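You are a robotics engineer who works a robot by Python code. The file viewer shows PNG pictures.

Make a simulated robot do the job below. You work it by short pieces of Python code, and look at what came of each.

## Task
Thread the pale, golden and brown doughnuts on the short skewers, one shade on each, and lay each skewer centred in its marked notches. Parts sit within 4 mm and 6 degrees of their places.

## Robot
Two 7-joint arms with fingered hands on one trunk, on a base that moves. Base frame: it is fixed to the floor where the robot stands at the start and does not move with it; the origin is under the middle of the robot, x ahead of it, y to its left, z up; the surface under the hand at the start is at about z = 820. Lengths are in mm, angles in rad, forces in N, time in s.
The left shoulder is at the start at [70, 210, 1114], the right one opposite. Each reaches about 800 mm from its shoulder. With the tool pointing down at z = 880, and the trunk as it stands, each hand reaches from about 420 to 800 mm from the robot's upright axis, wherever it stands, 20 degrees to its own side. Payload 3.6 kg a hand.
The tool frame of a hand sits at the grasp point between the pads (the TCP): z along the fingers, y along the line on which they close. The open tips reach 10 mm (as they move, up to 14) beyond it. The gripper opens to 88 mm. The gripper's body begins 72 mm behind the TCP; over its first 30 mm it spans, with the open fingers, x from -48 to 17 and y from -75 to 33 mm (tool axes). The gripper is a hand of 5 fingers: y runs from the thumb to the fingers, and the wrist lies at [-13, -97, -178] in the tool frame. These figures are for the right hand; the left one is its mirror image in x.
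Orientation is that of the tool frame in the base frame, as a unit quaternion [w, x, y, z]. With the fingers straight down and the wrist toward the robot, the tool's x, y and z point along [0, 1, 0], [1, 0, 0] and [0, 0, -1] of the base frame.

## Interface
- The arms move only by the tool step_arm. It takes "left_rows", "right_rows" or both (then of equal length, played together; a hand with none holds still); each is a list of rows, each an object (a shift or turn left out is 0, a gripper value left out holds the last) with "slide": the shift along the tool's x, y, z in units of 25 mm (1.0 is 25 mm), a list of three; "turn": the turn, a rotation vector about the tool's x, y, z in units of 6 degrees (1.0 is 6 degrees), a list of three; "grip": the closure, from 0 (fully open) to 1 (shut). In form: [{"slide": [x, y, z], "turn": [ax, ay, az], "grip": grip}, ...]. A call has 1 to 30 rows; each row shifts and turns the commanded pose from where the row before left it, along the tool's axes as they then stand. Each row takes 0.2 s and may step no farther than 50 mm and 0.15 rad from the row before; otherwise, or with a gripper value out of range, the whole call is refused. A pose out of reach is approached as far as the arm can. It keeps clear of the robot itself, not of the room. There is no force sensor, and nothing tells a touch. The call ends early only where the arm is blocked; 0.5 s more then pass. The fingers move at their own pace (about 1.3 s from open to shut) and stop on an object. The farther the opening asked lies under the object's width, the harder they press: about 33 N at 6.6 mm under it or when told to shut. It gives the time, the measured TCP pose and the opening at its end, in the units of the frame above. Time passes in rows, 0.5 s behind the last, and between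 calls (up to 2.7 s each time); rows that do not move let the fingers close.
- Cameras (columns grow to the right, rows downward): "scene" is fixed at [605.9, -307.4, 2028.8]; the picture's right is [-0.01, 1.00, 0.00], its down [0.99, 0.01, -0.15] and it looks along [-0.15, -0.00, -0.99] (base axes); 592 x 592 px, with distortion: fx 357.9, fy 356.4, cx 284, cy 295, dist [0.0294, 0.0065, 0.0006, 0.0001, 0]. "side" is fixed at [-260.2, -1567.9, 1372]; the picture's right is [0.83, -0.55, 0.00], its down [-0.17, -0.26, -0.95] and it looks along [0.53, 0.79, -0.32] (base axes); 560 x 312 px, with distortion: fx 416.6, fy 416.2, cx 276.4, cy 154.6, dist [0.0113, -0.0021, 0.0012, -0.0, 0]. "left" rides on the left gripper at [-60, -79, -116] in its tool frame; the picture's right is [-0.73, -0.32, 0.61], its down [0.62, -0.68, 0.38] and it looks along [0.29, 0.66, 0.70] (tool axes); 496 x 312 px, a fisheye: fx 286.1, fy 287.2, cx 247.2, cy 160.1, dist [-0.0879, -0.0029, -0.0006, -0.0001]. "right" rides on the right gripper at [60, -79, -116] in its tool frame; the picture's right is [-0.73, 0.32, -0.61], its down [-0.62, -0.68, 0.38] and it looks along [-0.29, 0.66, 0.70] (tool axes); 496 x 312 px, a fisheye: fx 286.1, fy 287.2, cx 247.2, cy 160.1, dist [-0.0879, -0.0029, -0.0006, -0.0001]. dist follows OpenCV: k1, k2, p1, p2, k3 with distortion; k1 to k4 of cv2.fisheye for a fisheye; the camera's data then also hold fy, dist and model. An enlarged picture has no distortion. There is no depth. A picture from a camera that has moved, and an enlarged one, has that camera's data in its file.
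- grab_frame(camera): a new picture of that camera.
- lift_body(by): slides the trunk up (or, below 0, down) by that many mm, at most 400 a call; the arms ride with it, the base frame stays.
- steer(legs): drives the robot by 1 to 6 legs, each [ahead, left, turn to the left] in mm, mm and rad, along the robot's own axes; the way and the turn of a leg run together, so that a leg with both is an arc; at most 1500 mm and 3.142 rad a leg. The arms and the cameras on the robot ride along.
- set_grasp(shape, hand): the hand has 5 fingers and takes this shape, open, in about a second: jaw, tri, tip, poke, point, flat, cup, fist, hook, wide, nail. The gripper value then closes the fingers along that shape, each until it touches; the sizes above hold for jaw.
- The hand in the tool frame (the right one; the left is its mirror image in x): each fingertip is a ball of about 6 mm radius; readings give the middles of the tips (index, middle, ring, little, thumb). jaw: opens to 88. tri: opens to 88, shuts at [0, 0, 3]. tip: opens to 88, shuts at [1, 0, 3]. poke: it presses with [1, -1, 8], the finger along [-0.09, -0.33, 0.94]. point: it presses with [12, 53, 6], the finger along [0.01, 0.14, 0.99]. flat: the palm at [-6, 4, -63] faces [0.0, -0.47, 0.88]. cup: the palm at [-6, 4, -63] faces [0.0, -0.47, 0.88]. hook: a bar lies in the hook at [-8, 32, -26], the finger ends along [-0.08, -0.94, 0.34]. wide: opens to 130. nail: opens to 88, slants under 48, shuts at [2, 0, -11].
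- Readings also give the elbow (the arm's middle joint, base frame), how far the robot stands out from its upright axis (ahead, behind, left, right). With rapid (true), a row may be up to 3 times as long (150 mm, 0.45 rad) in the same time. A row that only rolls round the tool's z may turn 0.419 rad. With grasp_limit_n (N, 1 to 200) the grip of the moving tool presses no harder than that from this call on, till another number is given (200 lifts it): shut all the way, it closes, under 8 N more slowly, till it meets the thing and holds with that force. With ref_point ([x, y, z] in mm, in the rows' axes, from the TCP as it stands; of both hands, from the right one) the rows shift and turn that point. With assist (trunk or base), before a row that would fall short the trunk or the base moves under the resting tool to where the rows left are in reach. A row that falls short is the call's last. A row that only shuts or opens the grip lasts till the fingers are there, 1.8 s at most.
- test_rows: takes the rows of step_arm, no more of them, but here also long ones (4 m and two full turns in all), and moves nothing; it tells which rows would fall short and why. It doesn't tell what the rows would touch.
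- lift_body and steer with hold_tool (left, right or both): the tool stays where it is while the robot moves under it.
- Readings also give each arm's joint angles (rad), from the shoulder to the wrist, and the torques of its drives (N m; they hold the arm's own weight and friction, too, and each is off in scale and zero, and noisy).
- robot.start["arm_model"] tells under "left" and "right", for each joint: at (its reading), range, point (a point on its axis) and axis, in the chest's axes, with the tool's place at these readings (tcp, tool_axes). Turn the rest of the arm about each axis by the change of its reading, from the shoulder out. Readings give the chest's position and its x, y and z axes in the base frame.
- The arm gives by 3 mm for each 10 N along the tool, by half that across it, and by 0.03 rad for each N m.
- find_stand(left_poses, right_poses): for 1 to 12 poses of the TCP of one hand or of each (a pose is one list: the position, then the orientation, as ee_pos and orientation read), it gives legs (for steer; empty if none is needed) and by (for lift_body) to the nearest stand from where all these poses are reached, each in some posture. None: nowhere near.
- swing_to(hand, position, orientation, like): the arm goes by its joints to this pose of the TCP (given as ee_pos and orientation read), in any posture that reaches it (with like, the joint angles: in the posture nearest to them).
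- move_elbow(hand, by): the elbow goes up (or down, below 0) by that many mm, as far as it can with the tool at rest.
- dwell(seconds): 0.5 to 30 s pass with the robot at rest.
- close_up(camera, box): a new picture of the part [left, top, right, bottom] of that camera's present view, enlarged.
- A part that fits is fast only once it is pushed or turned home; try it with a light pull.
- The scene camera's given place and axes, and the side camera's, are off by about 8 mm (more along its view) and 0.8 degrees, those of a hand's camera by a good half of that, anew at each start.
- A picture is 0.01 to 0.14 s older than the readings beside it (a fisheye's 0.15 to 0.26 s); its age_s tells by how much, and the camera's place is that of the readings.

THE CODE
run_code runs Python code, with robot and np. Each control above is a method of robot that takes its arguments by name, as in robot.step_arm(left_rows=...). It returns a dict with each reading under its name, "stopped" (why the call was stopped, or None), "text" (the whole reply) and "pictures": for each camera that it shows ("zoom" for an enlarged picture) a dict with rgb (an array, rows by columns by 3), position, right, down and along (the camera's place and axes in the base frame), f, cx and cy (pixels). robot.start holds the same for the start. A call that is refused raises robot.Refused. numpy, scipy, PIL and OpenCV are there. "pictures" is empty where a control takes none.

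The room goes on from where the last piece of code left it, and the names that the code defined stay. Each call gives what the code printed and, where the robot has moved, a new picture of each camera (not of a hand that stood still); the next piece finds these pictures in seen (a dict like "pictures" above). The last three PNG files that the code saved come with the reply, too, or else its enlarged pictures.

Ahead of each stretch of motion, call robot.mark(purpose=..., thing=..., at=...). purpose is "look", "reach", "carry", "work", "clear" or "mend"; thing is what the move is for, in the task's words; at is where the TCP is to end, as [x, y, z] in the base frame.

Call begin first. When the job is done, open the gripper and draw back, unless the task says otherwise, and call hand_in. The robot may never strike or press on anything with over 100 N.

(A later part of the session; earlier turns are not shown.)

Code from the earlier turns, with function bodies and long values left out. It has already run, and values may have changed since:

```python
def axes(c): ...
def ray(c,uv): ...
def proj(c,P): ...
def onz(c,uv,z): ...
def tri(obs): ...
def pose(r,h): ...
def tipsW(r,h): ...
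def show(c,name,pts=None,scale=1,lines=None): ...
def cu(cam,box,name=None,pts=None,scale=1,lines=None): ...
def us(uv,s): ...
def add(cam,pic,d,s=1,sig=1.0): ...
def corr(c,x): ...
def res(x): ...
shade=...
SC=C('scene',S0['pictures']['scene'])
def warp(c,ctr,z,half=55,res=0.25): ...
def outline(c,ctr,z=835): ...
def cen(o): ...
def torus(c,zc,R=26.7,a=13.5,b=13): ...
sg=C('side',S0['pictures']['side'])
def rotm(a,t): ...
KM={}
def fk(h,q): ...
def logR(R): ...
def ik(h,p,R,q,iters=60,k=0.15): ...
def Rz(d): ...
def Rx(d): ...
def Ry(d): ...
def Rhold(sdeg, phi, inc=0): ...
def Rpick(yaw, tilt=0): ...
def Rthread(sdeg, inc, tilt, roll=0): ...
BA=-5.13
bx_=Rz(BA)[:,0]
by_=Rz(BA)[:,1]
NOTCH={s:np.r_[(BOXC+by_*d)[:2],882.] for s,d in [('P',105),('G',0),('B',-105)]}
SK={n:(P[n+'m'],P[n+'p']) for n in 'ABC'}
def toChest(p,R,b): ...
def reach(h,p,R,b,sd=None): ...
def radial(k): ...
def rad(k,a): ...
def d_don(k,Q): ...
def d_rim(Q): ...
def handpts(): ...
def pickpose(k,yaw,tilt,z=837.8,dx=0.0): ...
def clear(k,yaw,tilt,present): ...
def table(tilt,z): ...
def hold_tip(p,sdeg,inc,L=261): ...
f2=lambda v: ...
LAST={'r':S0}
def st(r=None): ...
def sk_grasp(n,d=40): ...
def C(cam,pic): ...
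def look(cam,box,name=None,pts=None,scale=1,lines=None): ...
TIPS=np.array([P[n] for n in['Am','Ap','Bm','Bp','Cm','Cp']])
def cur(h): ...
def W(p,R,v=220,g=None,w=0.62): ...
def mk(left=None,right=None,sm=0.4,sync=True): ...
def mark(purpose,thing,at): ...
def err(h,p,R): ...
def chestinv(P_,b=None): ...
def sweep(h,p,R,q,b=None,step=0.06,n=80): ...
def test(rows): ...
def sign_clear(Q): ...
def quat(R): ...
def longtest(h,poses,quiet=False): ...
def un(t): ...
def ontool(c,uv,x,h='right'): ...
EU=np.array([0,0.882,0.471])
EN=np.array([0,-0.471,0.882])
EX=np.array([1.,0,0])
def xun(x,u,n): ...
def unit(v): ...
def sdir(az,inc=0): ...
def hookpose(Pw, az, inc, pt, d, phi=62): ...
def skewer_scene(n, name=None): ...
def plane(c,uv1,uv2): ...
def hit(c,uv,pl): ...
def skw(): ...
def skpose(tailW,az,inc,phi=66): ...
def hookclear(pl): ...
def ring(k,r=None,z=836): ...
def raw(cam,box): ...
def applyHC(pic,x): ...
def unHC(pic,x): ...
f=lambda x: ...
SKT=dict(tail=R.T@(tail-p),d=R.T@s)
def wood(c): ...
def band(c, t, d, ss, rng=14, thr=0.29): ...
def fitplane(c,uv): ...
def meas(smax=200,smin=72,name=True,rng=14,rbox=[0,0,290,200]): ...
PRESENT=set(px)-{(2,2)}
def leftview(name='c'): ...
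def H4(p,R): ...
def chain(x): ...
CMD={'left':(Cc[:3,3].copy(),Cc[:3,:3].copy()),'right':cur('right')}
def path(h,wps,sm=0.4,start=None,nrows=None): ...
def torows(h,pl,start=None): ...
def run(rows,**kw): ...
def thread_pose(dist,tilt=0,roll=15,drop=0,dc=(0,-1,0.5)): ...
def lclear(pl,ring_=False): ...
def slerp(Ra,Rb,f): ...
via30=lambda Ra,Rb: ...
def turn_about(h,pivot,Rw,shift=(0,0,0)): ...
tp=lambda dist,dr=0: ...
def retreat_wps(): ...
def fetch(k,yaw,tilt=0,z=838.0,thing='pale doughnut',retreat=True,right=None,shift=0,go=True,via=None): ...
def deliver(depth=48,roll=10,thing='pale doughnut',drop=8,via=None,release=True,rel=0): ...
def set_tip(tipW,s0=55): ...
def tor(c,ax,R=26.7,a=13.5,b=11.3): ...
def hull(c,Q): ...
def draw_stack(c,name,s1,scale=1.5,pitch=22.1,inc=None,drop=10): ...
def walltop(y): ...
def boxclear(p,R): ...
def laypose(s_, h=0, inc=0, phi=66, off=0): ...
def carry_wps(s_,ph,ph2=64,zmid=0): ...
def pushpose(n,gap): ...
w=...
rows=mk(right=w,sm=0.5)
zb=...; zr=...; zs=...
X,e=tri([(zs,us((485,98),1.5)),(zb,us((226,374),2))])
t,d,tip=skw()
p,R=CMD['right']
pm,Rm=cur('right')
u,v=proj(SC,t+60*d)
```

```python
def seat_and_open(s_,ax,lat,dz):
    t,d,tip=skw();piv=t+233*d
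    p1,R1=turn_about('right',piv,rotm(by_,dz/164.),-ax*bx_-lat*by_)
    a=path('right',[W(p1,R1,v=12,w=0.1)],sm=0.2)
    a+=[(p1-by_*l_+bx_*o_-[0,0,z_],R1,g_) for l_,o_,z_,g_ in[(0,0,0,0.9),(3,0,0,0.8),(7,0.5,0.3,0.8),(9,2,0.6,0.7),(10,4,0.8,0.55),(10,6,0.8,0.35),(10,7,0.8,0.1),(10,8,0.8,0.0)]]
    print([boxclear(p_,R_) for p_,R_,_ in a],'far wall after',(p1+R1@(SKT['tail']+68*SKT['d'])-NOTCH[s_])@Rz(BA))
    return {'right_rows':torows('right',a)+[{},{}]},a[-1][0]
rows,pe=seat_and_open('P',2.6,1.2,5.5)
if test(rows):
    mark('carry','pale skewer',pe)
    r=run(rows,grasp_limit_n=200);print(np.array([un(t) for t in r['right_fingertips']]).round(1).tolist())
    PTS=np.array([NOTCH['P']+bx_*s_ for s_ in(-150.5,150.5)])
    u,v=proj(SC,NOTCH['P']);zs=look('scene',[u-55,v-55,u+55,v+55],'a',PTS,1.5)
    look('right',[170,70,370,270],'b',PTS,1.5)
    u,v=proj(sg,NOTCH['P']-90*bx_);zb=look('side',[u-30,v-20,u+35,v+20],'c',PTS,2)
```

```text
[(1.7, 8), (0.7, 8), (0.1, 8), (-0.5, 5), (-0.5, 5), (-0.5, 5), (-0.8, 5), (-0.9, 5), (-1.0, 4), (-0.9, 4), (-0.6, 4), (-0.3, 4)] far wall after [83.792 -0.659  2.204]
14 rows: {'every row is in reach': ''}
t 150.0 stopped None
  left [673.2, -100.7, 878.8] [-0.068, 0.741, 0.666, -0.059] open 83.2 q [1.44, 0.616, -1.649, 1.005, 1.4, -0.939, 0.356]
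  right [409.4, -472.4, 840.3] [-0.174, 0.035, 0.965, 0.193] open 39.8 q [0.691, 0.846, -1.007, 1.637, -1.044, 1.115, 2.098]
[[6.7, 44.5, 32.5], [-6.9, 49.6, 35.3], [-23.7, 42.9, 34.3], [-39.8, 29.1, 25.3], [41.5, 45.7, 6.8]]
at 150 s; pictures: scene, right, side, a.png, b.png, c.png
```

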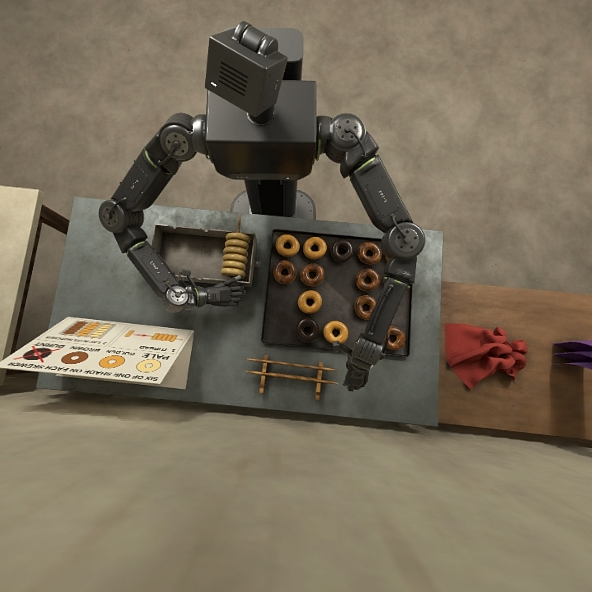

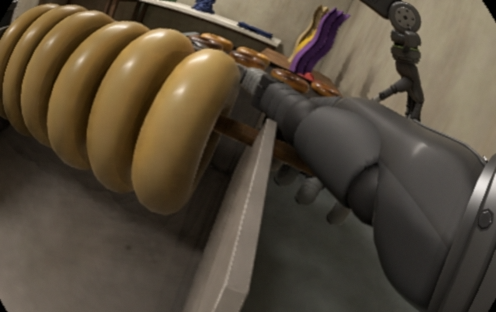

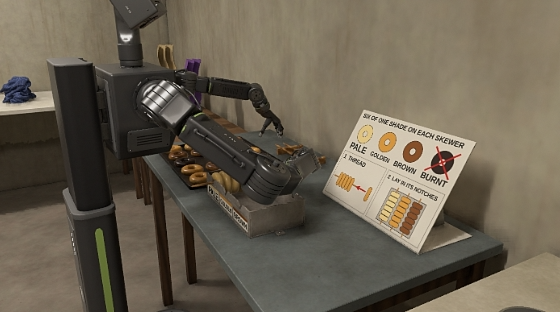

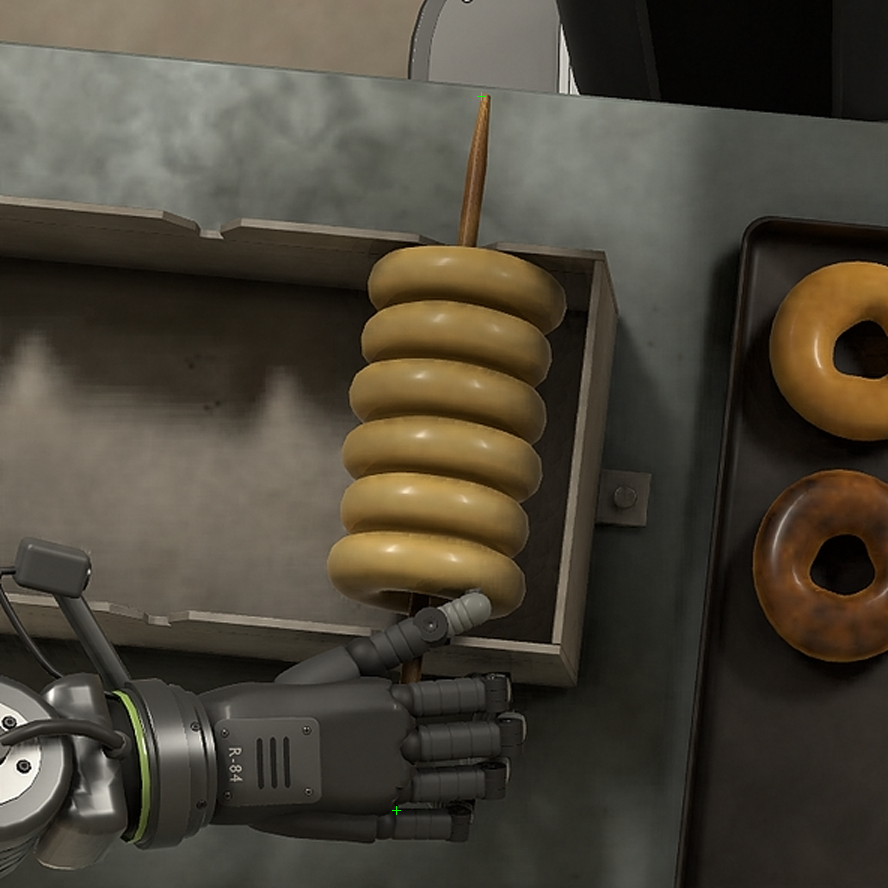

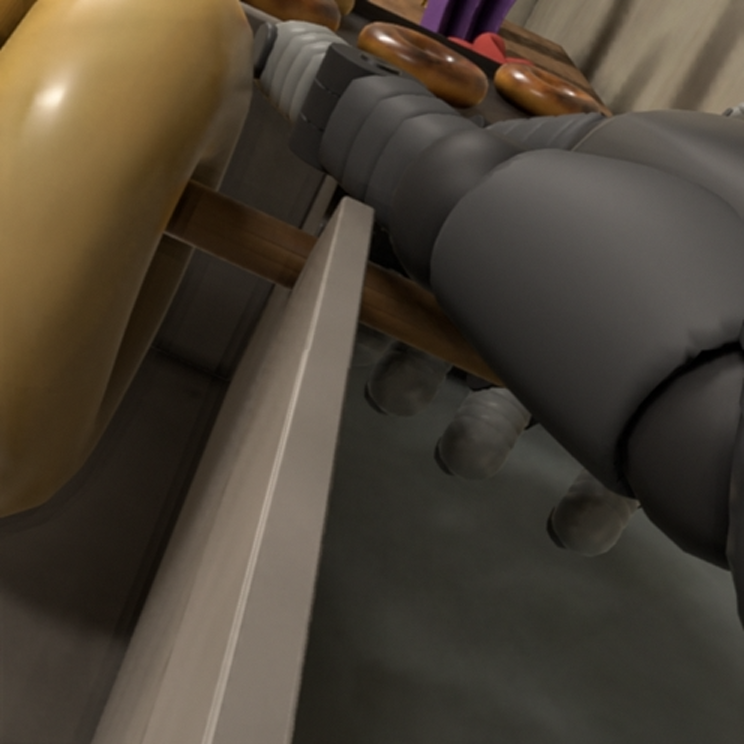

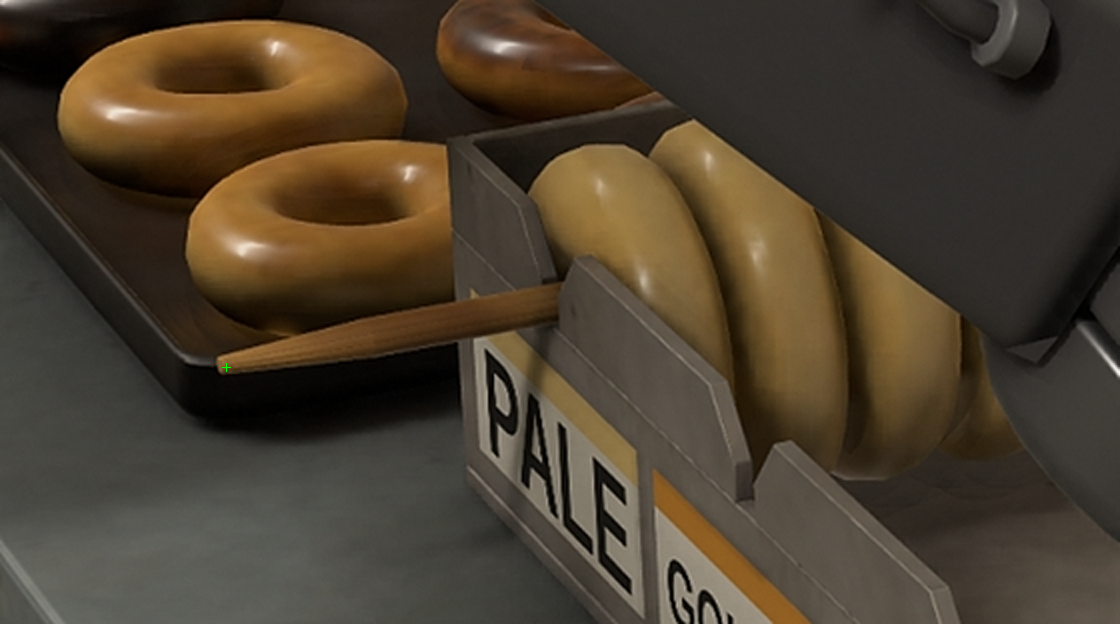

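```python
r=LAST['r'];print(r['left_fingertips']);a,b=SK['B'];sB=unit(b-a);azB=np.degrees(np.arctan2(sB[1],sB[0]))
print('index rel. tip',(tipsW(r,'left')[0]-b)@Rz(azB))
T=np.r_[tipsW(r,'left'),TIPS]
u,v=proj(SC,b);look('scene',[u-22,v-25,u+28,v+25],'a',T,1.5)
look('left',[160,90,320,250],'b',T,1.5)
PT=xun(6.5,25,20);DD=EX+0.07*EU+0.07*EN
def hookpick(n,s0):
    a,b=SK[n];s=unit(b-a);gi=a+s*s0;az=np.degrees(np.arctan2(s[1],s[0]));return (gi,az)+hookpose(gi,az,0,PT,DD)
gi,sd,HP_,HR_=hookpick('B',41.5)
p,R=CMD['right']
for ph,z in[(62,1000),(50,1000),(70,980),(45,1020)]:
    mid=hookpose([540,-470,z],125,0,PT,DD,ph)
    w=[W(p+[0,0,50]+5*bx_,R,v=110),W(*mid,v=200,w=0.6),W(HP_+[0,0,50],HR_,v=200,w=0.6)]
    print(ph,hookclear(path('right',w)),end=' ');test(mk(right=w))
```

```text
[[-4.4, 48.6, 1.9], [8.9, 50.0, 3.1], [23.4, 51.4, -0.6], [36.3, 47.9, -17.0], [-0.2, -50.0, 0.6]]
index rel. tip [17.683  4.184 22.739]
62 ('sign', np.float64(109.0), 'zmin', np.float64(859.0)) 19 rows: {'every row is in reach': ''}
50 ('sign', np.float64(109.0), 'zmin', np.float64(859.0)) 20 rows: {'every row is in reach': ''}
70 ('sign', np.float64(109.0), 'zmin', np.float64(859.0)) 19 rows: {'every row is in reach': ''}
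45 ('sign', np.float64(109.0), 'zmin', np.float64(859.0)) 20 rows: {'every row is in reach': ''}
at 150 s; pictures: scene, side, a.png, b.png
```

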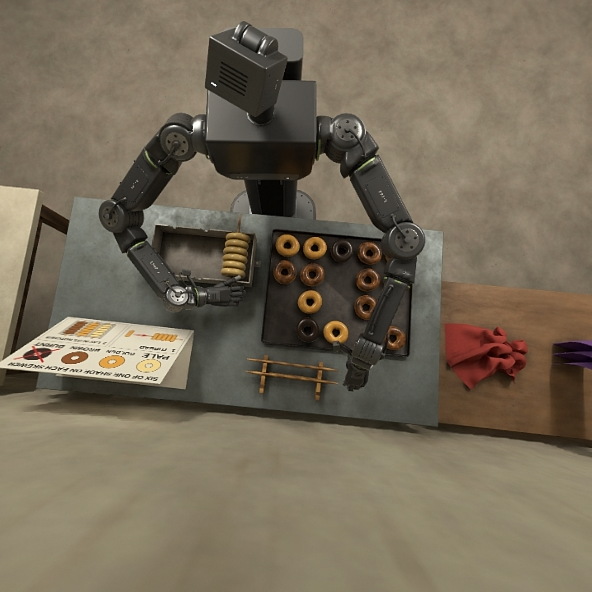

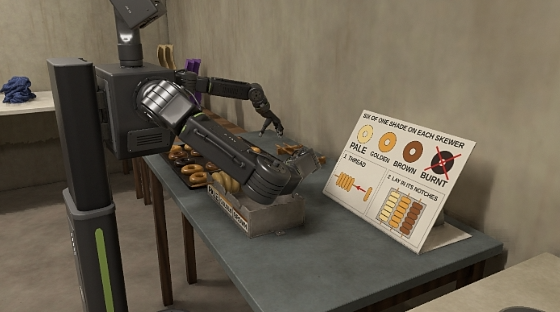

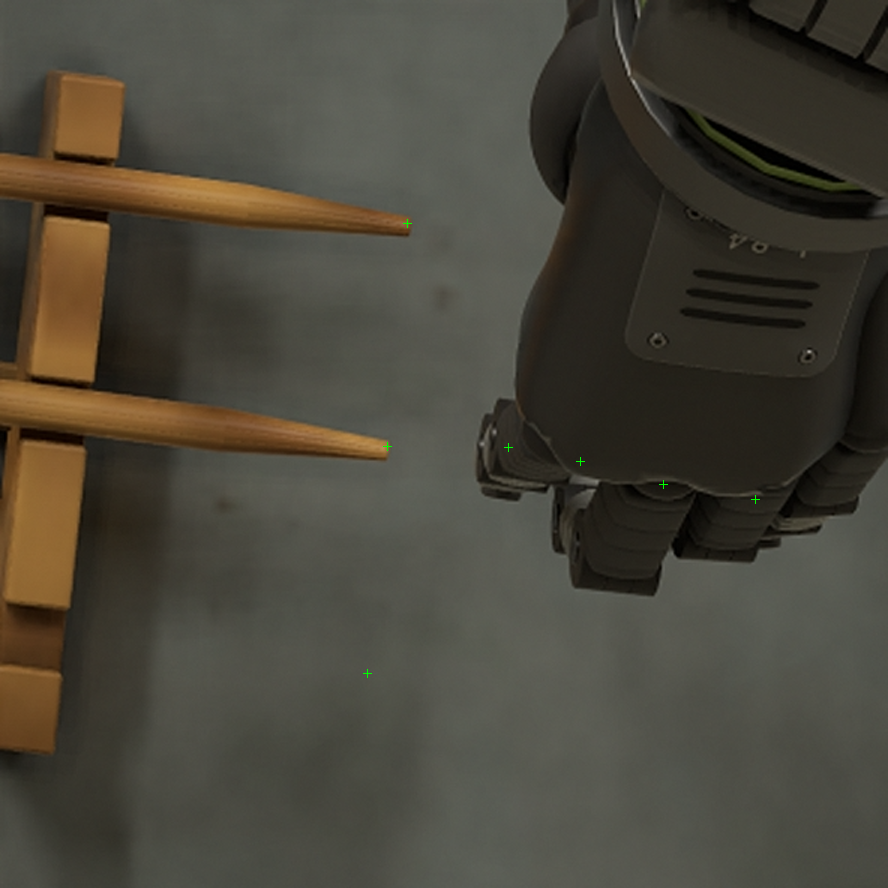

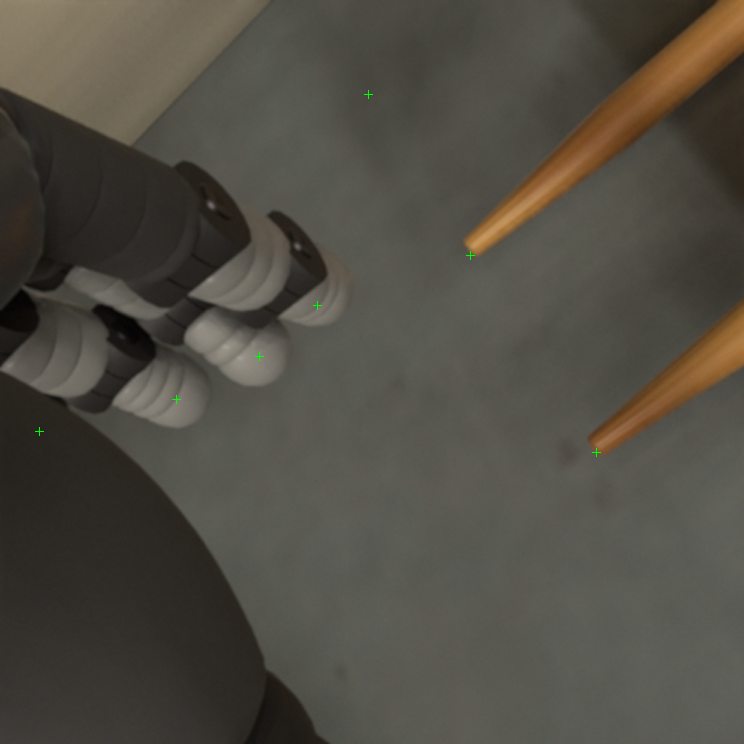

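```python
pres=set(PRESENT)
ql=np.array([1.344,1.182,-1.77,1.817,1.843,-0.653,-0.764])
for k,tl in[((1,4),0),((0,4),0),((0,1),0),((0,0),0),((3,2),0),((2,1),15),((3,4),0),((0,3),0),((1,3),15),((2,3),15),((1,0),15),((1,1),15)]:
    out=[]
    for y in range(-160,50,6):
        c=clear(k,y,tl,pres);m=min(c[1:])
        if m>2: out.append((y,round(float(m)),[round(float(reach('left',*pickpose(k,y,tl),(0,-366,0,dz),[ql])[0]),2) for dz in(50,130)]))
    out=[o for o in out if max(o[2])>0.1]
    print(k,shade[k],tl,out[::max(1,len(out)//7)]);pres.discard(k)
```

```text
(1, 4) G 0 [(-64, 4, [0.52, 0.45]), (-58, 7, [0.59, 0.43]), (-52, 10, [0.62, 0.43]), (-46, 14, [0.67, 0.44]), (-40, 13, [0.73, 0.48]), (-34, 8, [0.69, 0.57]), (-28, 4, [0.65, 0.74]), (20, 4, [0.38, 0.56])]
(0, 4) G 0 [(-64, 4, [0.55, 0.31]), (-58, 7, [0.57, 0.28]), (-52, 10, [0.6, 0.27]), (-46, 9, [0.58, 0.29]), (-40, 6, [0.54, 0.35]), (-34, 3, [0.51, 0.36])]
(0, 1) G 0 [(-148, 3, [0.25, 0.33]), (-70, 2, [-0.09, 0.2]), (-64, 6, [-0.25, 0.18]), (-58, 4, [-0.41, 0.16])]
(0, 0) G 0 [(-58, 2, [-0.51, 0.14])]
(3, 2) G 0 [(-70, 2, [0.52, 0.59]), (32, 4, [0.11, 0.17]), (38, 7, [0.07, 0.11])]
(2, 1) G 15 [(-118, 35, [0.09, 0.12]), (-112, 40, [0.13, 0.17]), (-106, 38, [0.18, 0.22]), (-100, 32, [0.23, 0.28]), (-94, 26, [0.29, 0.34]), (-88, 19, [0.35, 0.41]), (-82, 13, [0.42, 0.48]), (-76, 7, [0.49, 0.56]), (26, 6, [0.02, 0.13])]
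(3, 4) B 0 []
(0, 3) B 0 [(-148, 2, [-0.23, 0.11]), (-70, 2, [0.39, 0.57]), (-64, 6, [0.36, 0.54]), (-58, 4, [0.33, 0.51]), (26, 4, [-0.37, 0.16]), (32, 7, [-0.42, 0.15]), (38, 11, [-0.43, 0.15])]
(1, 3) B 15 [(-106, 39, [0.03, 0.12]), (-100, 32, [0.07, 0.16]), (-94, 26, [0.11, 0.21]), (-88, 20, [0.17, 0.26]), (-82, 14, [0.23, 0.33]), (-76, 7, [0.3, 0.4]), (20, 2, [0.22, 0.42]), (26, 6, [0.19, 0.39]), (32, 10, [0.17, 0.37]), (38, 15, [0.15, 0.35]), (44, 20, [0.14, 0.34])]
(2, 3) B 15 [(-82, 89, [0.11, 0.15]), (-64, 80, [0.32, 0.37]), (-46, 77, [0.57, 0.64]), (-28, 80, [0.82, 0.78]), (-10, 87, [0.68, 0.8]), (8, 89, [0.55, 0.73]), (26, 80, [0.46, 0.64]), (44, 77, [0.28, 0.37])]
(1, 0) B 15 [(-58, 4, [0.33, 0.51]), (-52, 7, [0.29, 0.47]), (-46, 10, [0.25, 0.44]), (-40, 14, [0.21, 0.41]), (-34, 18, [0.18, 0.38]), (-28, 22, [0.15, 0.35]), (-22, 27, [0.13, 0.33]), (-16, 32, [0.11, 0.31]), (-10, 32, [0.09, 0.3]), (-4, 25, [0.08, 0.25]), (2, 19, [-0.08, 0.15])]
(1, 1) B 15 [(-160, 72, [0.08, 0.11]), (-136, 78, [0.13, 0.18]), (-112, 70, [0.27, 0.33]), (-88, 51, [0.48, 0.58]), (-64, 38, [0.41, 0.59]), (-40, 37, [0.25, 0.44]), (-16, 45, [0.11, 0.31]), (8, 63, [0.02, 0.24])]
at 150 s; pictures: none, as the robot has not moved
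```

```python
adj=np.array([2.5,-0.3,0])
def push_wps(n,dist=11.5):
    p0,Rp=pushpose(n,8);p1,_=pushpose(n,-dist);p2,_=pushpose(n,2)
    return [W(p0+adj,Rp,v=80),W(p0+adj,Rp,v=1e-9+1,w=1),W(p1+adj,Rp,v=22)],p1+adj,p2+adj,Rp
wl,p1,p2,Rp=push_wps('B')
pl=path('left',wl[:1],sm=0.3);pl+=path('left',wl[2:],sm=0.2,start=pl[-1][:2]);pl+=[pl[-1]]
pl+=path('left',[W(p2,Rp,v=80),W(p2+[-10,5,45],Rp,v=130)],sm=0.3,start=pl[-1][:2])
p,R=CMD['right']
wr=[W(p+[0,0,50]+5*bx_,R,v=110),W(*hookpose([540,-470,990],125,0,PT,DD,62),v=200,w=0.6),W(HP_+[0,0,45],HR_,v=200,w=0.6)]
pr=path('right',wr);n=max(len(pl),len(pr));print(len(pl),len(pr),[boxclear(p_,R_) for p_,R_,_ in pr[:8]])
rows={'left_rows':torows('left',pl)+[{}]*(n-len(pl)),'right_rows':torows('right',pr)+[{}]*(n-len(pr))}
if test(rows):
    mark('reach','skewer',HP_)
    r=run(rows);err('right',wr[-1]['p'],HR_);print(r['right_elbow'])
    u,v=proj(SC,NOTCH['P']);zs=look('scene',[u-55,v-55,u+55,v+55],'a',np.array([NOTCH['P']+bx_*s_ for s_ in(-150.5,150.5)]),1.5)
    zs=skewer_scene('B','b');look('right',[60,60,310,310],'c',np.array([SK['B'][0]-11.5*sB]),1.5)
```

```text
16 19 [(4.3, 0), (9.1, 8), (19.2, 8), (34.6, 8), (49.2, 9), (63.6, 9), (78.0, 9), (92.5, 9)]
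19 rows: {'every row is in reach': ''}
t 156.5 stopped None
  left [665.3, -104.6, 896.5] [-0.067, 0.741, 0.666, -0.059] open 83.2 q [1.491, 0.653, -1.682, 1.094, 1.4, -0.962, 0.414]
  right [696.8, -390.9, 850.2] [0.15, 0.706, 0.665, 0.191] open 39.8 q [1.407, 0.204, -2.009, 1.206, 0.206, -0.925, 1.958]
  right error [ 2.6 -0.5 -2.4] [0.05 0.43 0.01]
[367.1, -608.8, 1101.0]
at 156 s; pictures: scene, right, left, side, a.png, b.png, c.png
```

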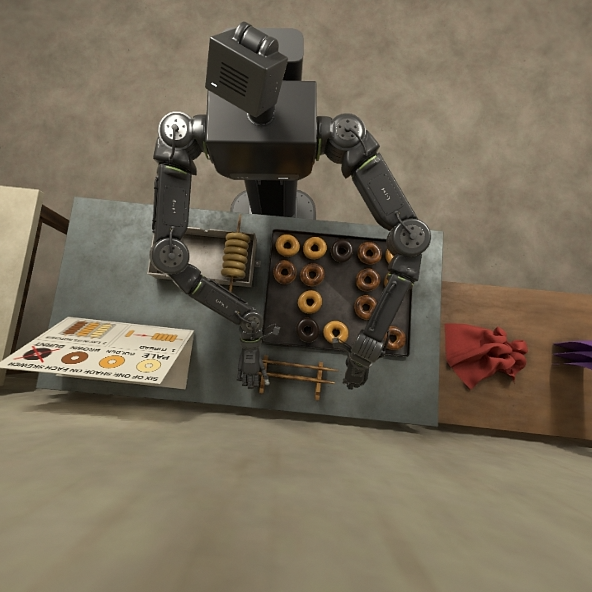

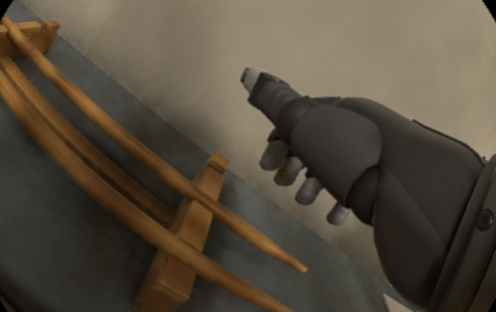

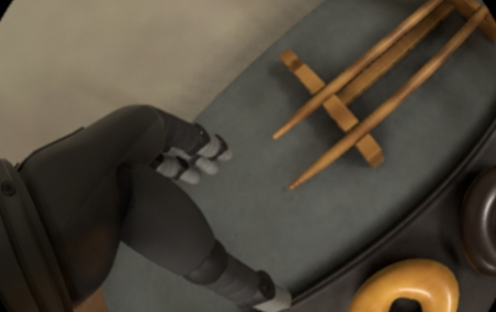

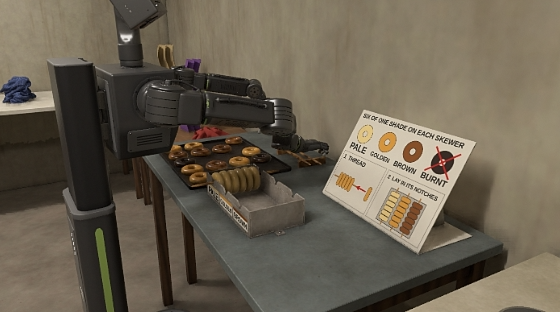

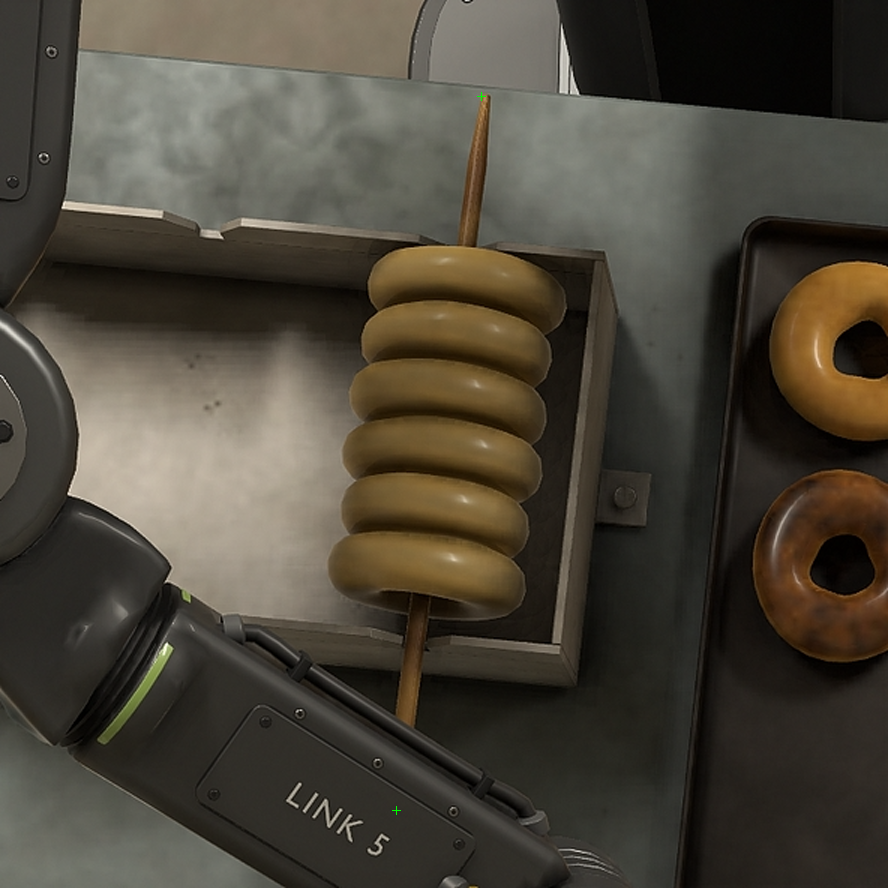

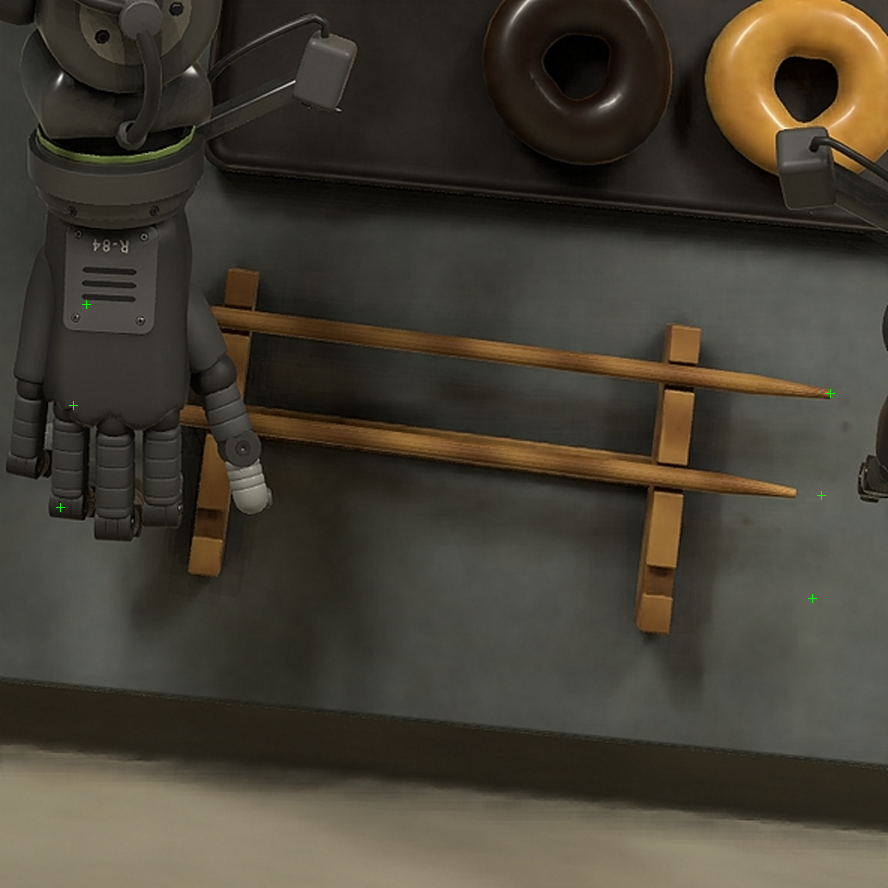

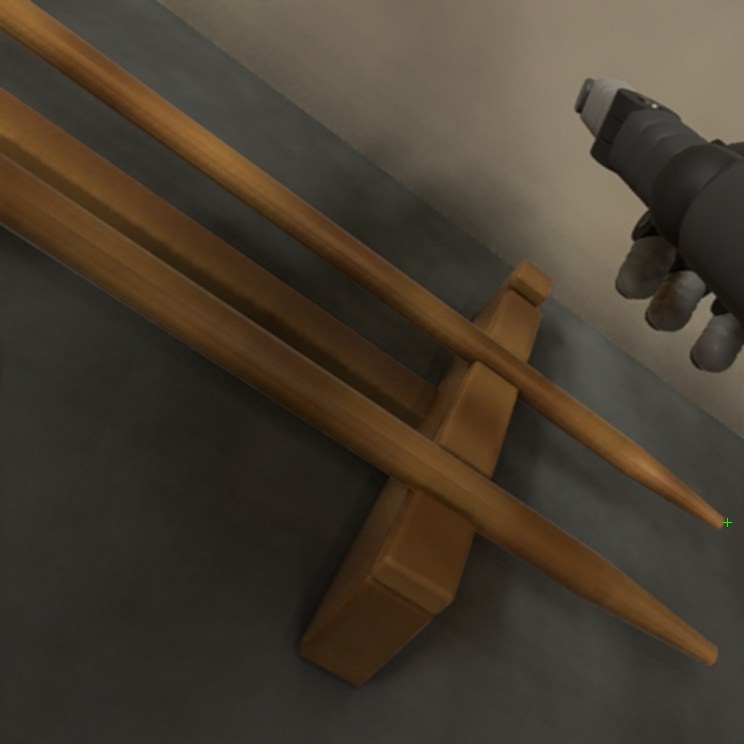

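```python
names=['W','mk','path','torows','test','run','mark','err','cur','st','look','us','proj','onz','tri','skw','skpose','hookpose','hookpick','hookclear','lclear','clear','pickpose','thread_pose','pushpose','push_wps','skewer_scene','longtest','reach','sweep','turn_about','slerp','tipsW','fetch','deliver','meas','leftview','set_tip','draw_stack','carry_wps','laypose','seat_and_open','boxclear','xun','un','zs']
a,b=SK['B'];sB=unit(b-a)
SKB_old=(a.copy(),b.copy())
SK['B']=(a-9.7*sB,b-9.7*sB)
p,R=cur('right')
tw=tipsW(LAST['r'],'right')
print(tw.round(1)); 
gi,sd,HP_,HR_=hookpick('B',51.2)
print(gi,sd,HP_, p-HP_, np.degrees(logR(R@HR_.T)))
u,v=proj(SC,(SK['B'][0]+SK['B'][1])/2)
z1=look('scene',[u-70,v-70,u+70,v+70],'a',np.array([SK['B'][0],SK['B'][1],SK['A'][0],SK['A'][1],gi]),1.5)
z2=look('right',[0,0,496,312],'b',np.array([SK['B'][0],SK['B'][1],SK['A'][0],SK['A'][1],gi]),1.2,lines=[np.array(SK['B']),np.array(SK['A'])])
z3=look('scene',[100,100,420,420],'c')
```

```text
[[ 715.5 -386.8  875.4]
 [ 720.1 -400.3  871.7]
 [ 712.6 -416.8  871.4]
 [ 699.3 -433.4  877.9]
 [ 718.3 -353.9  903.5]]
[ 693.093 -386.442  845.455] 83.58827118807109 [ 694.196 -390.369  807.638] [ 2.604 -0.531 42.562] [0.053 0.427 0.008]
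at 156 s; pictures: a.png, b.png, c.png
```

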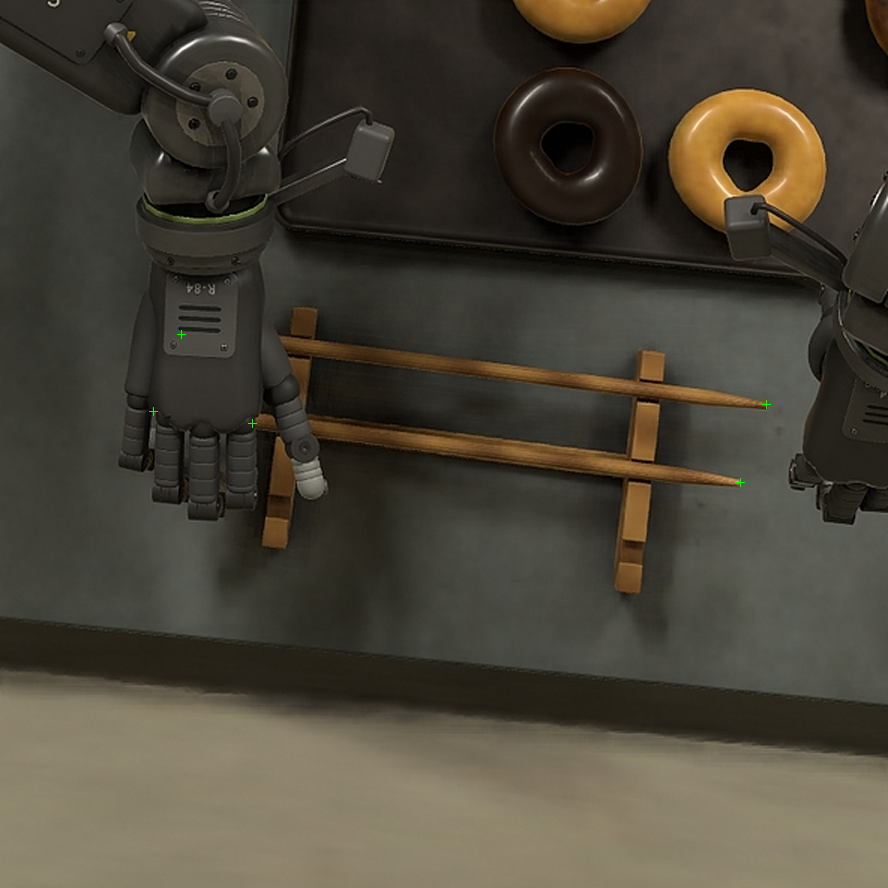

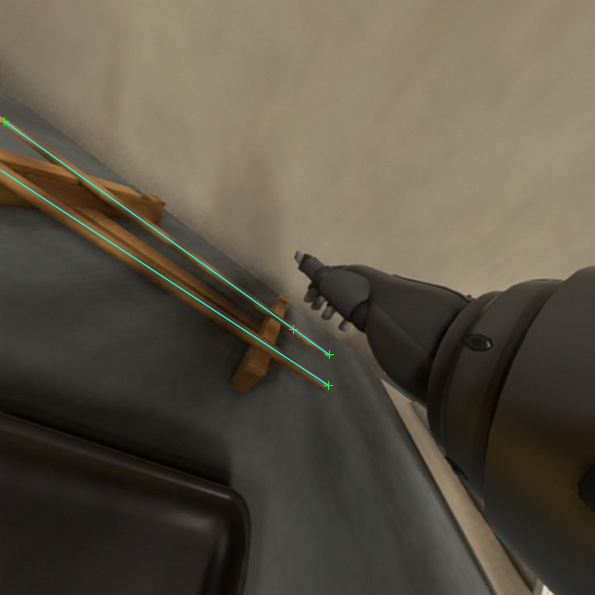

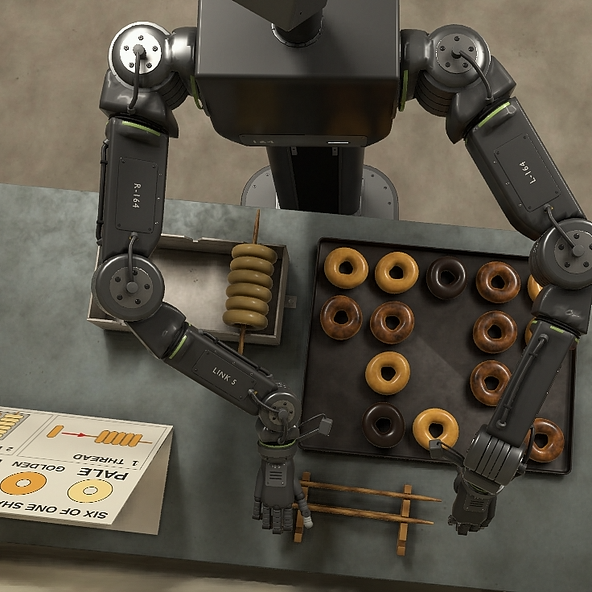

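```python
SKT_C=dict(SKT)
SKT.update(tail=xun(-44,1,-4),d=unit(0.93*EX+0.12*EU+0.34*EN))
qh=np.array([1.26,1.29,-1.86,2.09,-0.86,-0.78,2.63])
print(KM['right']['lim'].round(2).tolist())
for zt in (50,90,130):
    b=(0,-366,0,zt)
    ph,Rh=skpose([520,-675,985],88,12,45)
    L=sweep('right',ph,Rh,qh,b)
    best=max(L,key=lambda x:x[1]) if L else None
    print('trunk',zt,'hold',None if best is None else (best[0].round(2),round(best[1],2),best[2].round()))
    out=[]
    for k,yaw,tl in [((1,4),-46,0),((0,4),-52,0),((0,1),-64,0),((0,0),-58,0),((3,2),-70,0),((2,1),-88,15),((3,4),-68,0),((0,3),-64,0),((1,3),-80,0),((2,3),-46,0),((1,0),-46,0),((1,1),-64,15)]:
        pk,Rk=pickpose(k,yaw,tl,838);out.append((k,round(float(reach('left',pk,Rk,b)[0]),2)))
    print('   ',out)
    for s_ in 'GB':
        print('   lay',s_,[(h,phi,round(float(reach('right',*laypose(s_,h,inc,phi,3),b)[0]),2)) for h,inc,phi in[(82,3,57),(60,0,59),(24,-2,63),(8,-2.3,69),(0,0,69)]])
```

```text
[[-1.15, 2.97], [-0.4, 2.57], [-2.57, 2.57], [0.03, 2.51], [-2.86, 2.86], [-1.41, 1.41], [-3.0, 3.0]]
trunk 50 hold (array([ 0.05,  0.06,  0.3 ,  2.06,  0.85, -0.74, -0.17]), np.float64(0.45), array([ 112., -602.,  860.]))
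    [((1, 4), 0.69), ((0, 4), 0.57), ((0, 1), -0.24), ((0, 0), -0.48), ((3, 2), 0.52), ((2, 1), 0.33), ((3, 4), 0.11), ((0, 3), 0.36), ((1, 3), 0.51), ((2, 3), 0.77), ((1, 0), 0.15), ((1, 1), 0.41)]
   lay G [(82, 57, 0.08), (60, 59, 0.11), (24, 63, 0.13), (8, 69, 0.16), (0, 69, 0.14)]
   lay B [(82, 57, -0.41), (60, 59, -0.29), (24, 63, -0.13), (8, 69, 0.01), (0, 69, -0.05)]
trunk 90 hold (array([-0.03,  0.15,  0.22,  1.97,  0.95, -0.56, -0.22]), np.float64(0.54), array([  89., -627.,  901.]))
    [((1, 4), 0.57), ((0, 4), 0.61), ((0, 1), 0.06), ((0, 0), 0.02), ((3, 2), 0.56), ((2, 1), 0.37), ((3, 4), 0.05), ((0, 3), 0.44), ((1, 3), 0.59), ((2, 3), 0.85), ((1, 0), 0.23), ((1, 1), 0.49)]
   lay G [(82, 57, 0.08), (60, 59, 0.1), (24, 63, 0.13), (8, 69, 0.17), (0, 69, 0.15)]
   lay B [(82, 57, -0.4), (60, 59, -0.28), (24, 63, -0.13), (8, 69, 0.01), (0, 69, -0.03)]
trunk 130 hold (array([-0.08,  0.35,  0.05,  1.86,  1.03, -0.28, -0.16]), np.float64(0.65), array([  74., -682.,  955.]))
    [((1, 4), 0.59), ((0, 4), 0.64), ((0, 1), 0.18), ((0, 0), 0.14), ((3, 2), 0.59), ((2, 1), 0.39), ((3, 4), -0.16), ((0, 3), 0.54), ((1, 3), 0.65), ((2, 3), 0.86), ((1, 0), 0.34), ((1, 1), 0.59)]
   lay G [(82, 57, 0.07), (60, 59, 0.09), (24, 63, 0.12), (8, 69, 0.16), (0, 69, 0.14)]
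   lay B [(82, 57, -0.42), (60, 59, -0.3), (24, 63, -0.16), (8, 69, 0.01), (0, 69, -0.05)]
at 156 s; pictures: none, as the robot has not moved
```

```python
pk,Rk=pickpose((1,4),-46,0,838)
pm,Rm=cur('right');e_=pm-CMD['right'][0]
tgt=HP_-0.6*e_
wl=[W(CMD['left'][0]+[-25,15,12],CMD['left'][1],v=150),W(pk+[0,0,50],Rk,v=230)]
wr=[W(tgt+[0,0,18],HR_,v=40),W(tgt,HR_,v=25)]
rows=mk(left=wl,right=wr)
if test(rows):
    mark('reach','short skewer for the golden doughnuts',HP_)
    r=run(rows,grasp_limit_n=200);err('right',HP_,HR_);err('left',pk+[0,0,50],Rk)
    print(tipsW(r,'right').round(1))
    z1=look('scene',[u-70,v-70,u+70,v+70],'a',np.array([SK['B'][0],SK['B'][1],SK['A'][0],SK['A'][1],gi]),1.5)
    z2=look('right',[100,40,400,240],'b',np.array([SK['B'][0],SK['B'][1],SK['A'][0],SK['A'][1],gi]),1.5,lines=[np.array(SK['B']),np.array(SK['A'])])
```

```text
10 rows: {'every row is in reach': ''}
t 158.9 stopped None
  left [387.6, 75.7, 886.7] [0.001, 0.927, 0.376, 0.001] open 83.2 q [1.286, 1.726, -1.639, 1.834, 2.091, -0.773, -1.007]
  right [692.5, -389.4, 808.6] [0.153, 0.706, 0.664, 0.192] open 39.8 q [1.299, 0.161, -2.004, 1.086, 0.103, -0.883, 2.014]
  right error [-1.7  1.   1. ] [-0.09  0.1  -0.12]
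  left error [-0.9  0.7 -1.3] [-0.06 -0.15  0.16]
[[ 711.1 -385.2  833.9]
 [ 715.6 -398.8  830.2]
 [ 708.2 -415.3  830. ]
 [ 694.7 -431.8  836.5]
 [ 713.8 -352.3  862. ]]
at 159 s; pictures: scene, right, left, side, a.png, b.png
```

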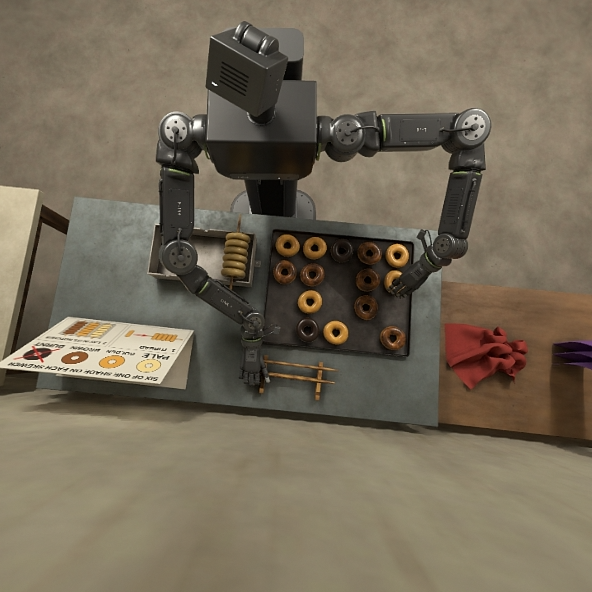

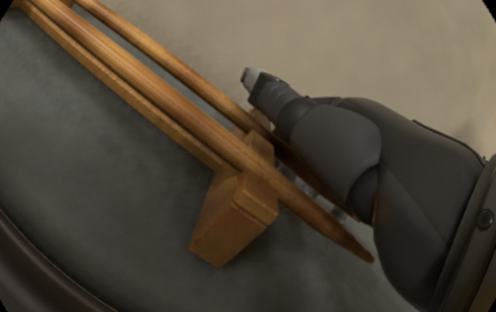

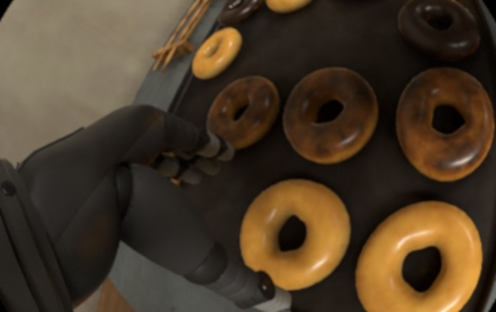

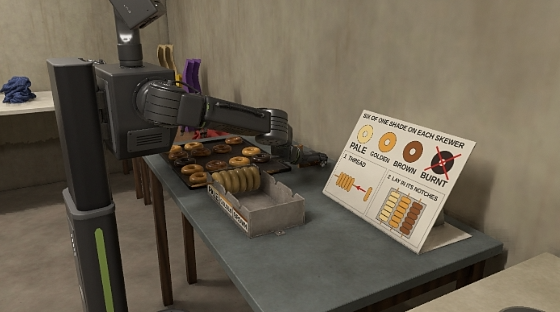

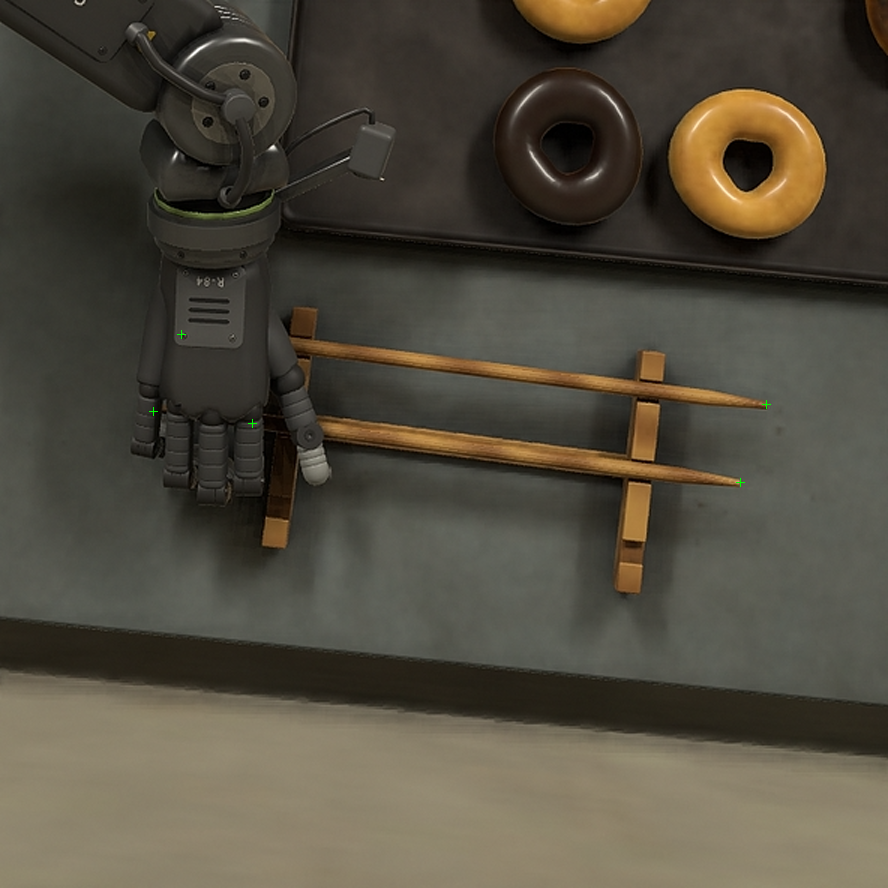

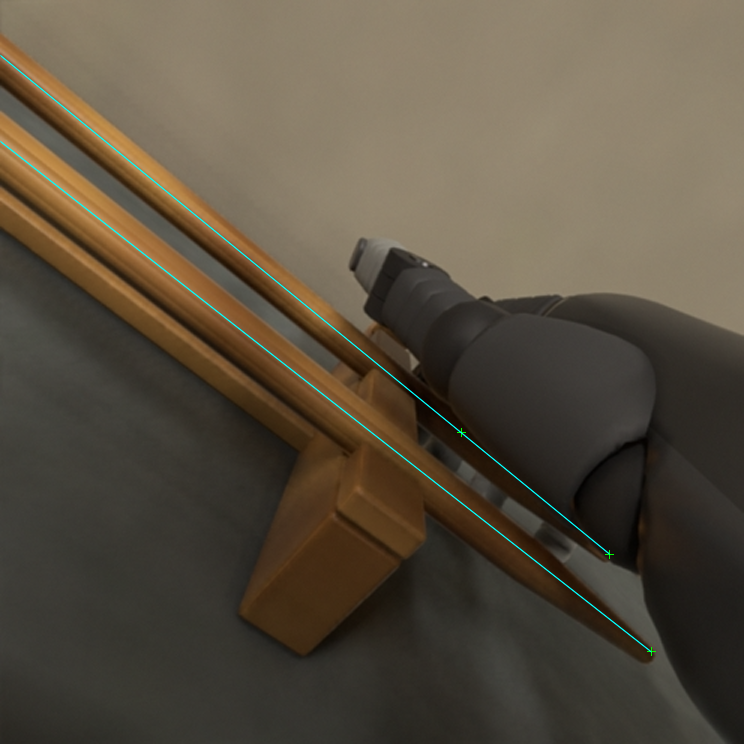

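```python
p0,R0=CMD['right'];off=p0-HP_+np.array([0.8,-0.8,0])
p1,R1=hookpose(gi+[0,0,12],sd,-3,xun(6.5,20,18),EX+0.12*EU+0.17*EN)
pl=[(HP_+off,R0,0.3),(HP_+off,R0,0.55)]
rows=torows('right',pl);print(rows)
pl2=[((HP_+off)+(p1+off-(HP_+off))*f,slerp(R0,R1,f),g) for f,g in[(0.25,0.66),(0.5,0.78),(0.75,0.9),(1,1.0)]]
rows2=torows('right',pl2,start=(HP_+off,R0));print(rows2)
rows[1]={'grip':0.55}
R_={'right_rows':rows[:1]+[{'grip':0.3}]+rows[1:]+rows2+[{},{}]}
if test(R_):
    mark('reach','short skewer for the golden doughnuts',p1)
    r=run(R_,grasp_limit_n=200);err('right',p1,R1)
    print(np.array([un(t) for t in r['right_fingertips']]).round(1).tolist())
    z1=look('scene',[u-70,v-70,u+70,v+70],'a',np.array([SK['B'][0],SK['B'][1],SK['A'][0],SK['A'][1],gi]),1.5)
    z2=look('right',[0,0,400,260],'b',None,1.5)
    uu,vv=proj(sg,gi+[0,80,0]);z3=look('side',[uu-45,vv-30,uu+45,vv+30],'c',None,1.5)
```

```text
[{'slide': [-0.030529652396119936, 0.030368778033427794, 0.013916811607850063], 'turn': [0.0, 0.0, 0.0], 'grip': 0.3}, {'slide': [0.0, 0.0, 0.0], 'turn': [0.0, 0.0, 0.0], 'grip': 0.55}]
[{'slide': [0.029272490510312967, 0.09419126863932575, -0.060319921229468505], 'turn': [-0.011447250284000109, 0.15230013782856172, -0.05459530432124316], 'grip': 0.66}, {'slide': [0.029690683192876398, 0.09443178585799904, -0.0597366540484118], 'turn': [-0.011447250284000081, 0.1523001378285617, -0.05459530432124307], 'grip': 0.78}, {'slide': [0.030098138550683565, 0.09467396000358062, -0.05914651332678418], 'turn': [-0.01144725028400041, 0.1523001378285618, -0.054595304321243036], 'grip': 0.9}, {'slide': [0.030494739040282232, 0.0949177212132285, -0.05854966930943502], 'turn': [-0.011447250283999682, 0.1523001378285617, -0.05459530432124308], 'grip': 1.0}]
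9 rows: {'every row is in reach': ''}
t 161.7 stopped None
  left [387.6, 75.6, 886.7] [0.0, 0.927, 0.376, 0.001] open 83.2 q [1.285, 1.724, -1.639, 1.834, 2.091, -0.775, -1.005]
  right [699.6, -388.7, 818.4] [0.134, 0.692, 0.676, 0.214] open 7.3 q [1.325, 0.19, -2.012, 1.105, 0.077, -0.81, 2.058]
  right error [-0.1 -0.3  0.8] [ 0.06  0.22 -0.09]
[[5.8, 8.6, 18.0], [-7.5, 8.4, 21.5], [-23.3, 6.6, 20.6], [-37.2, 7.1, 21.0], [32.7, 47.5, 4.8]]
at 162 s; pictures: scene, right, side, a.png, b.png, c.png
```

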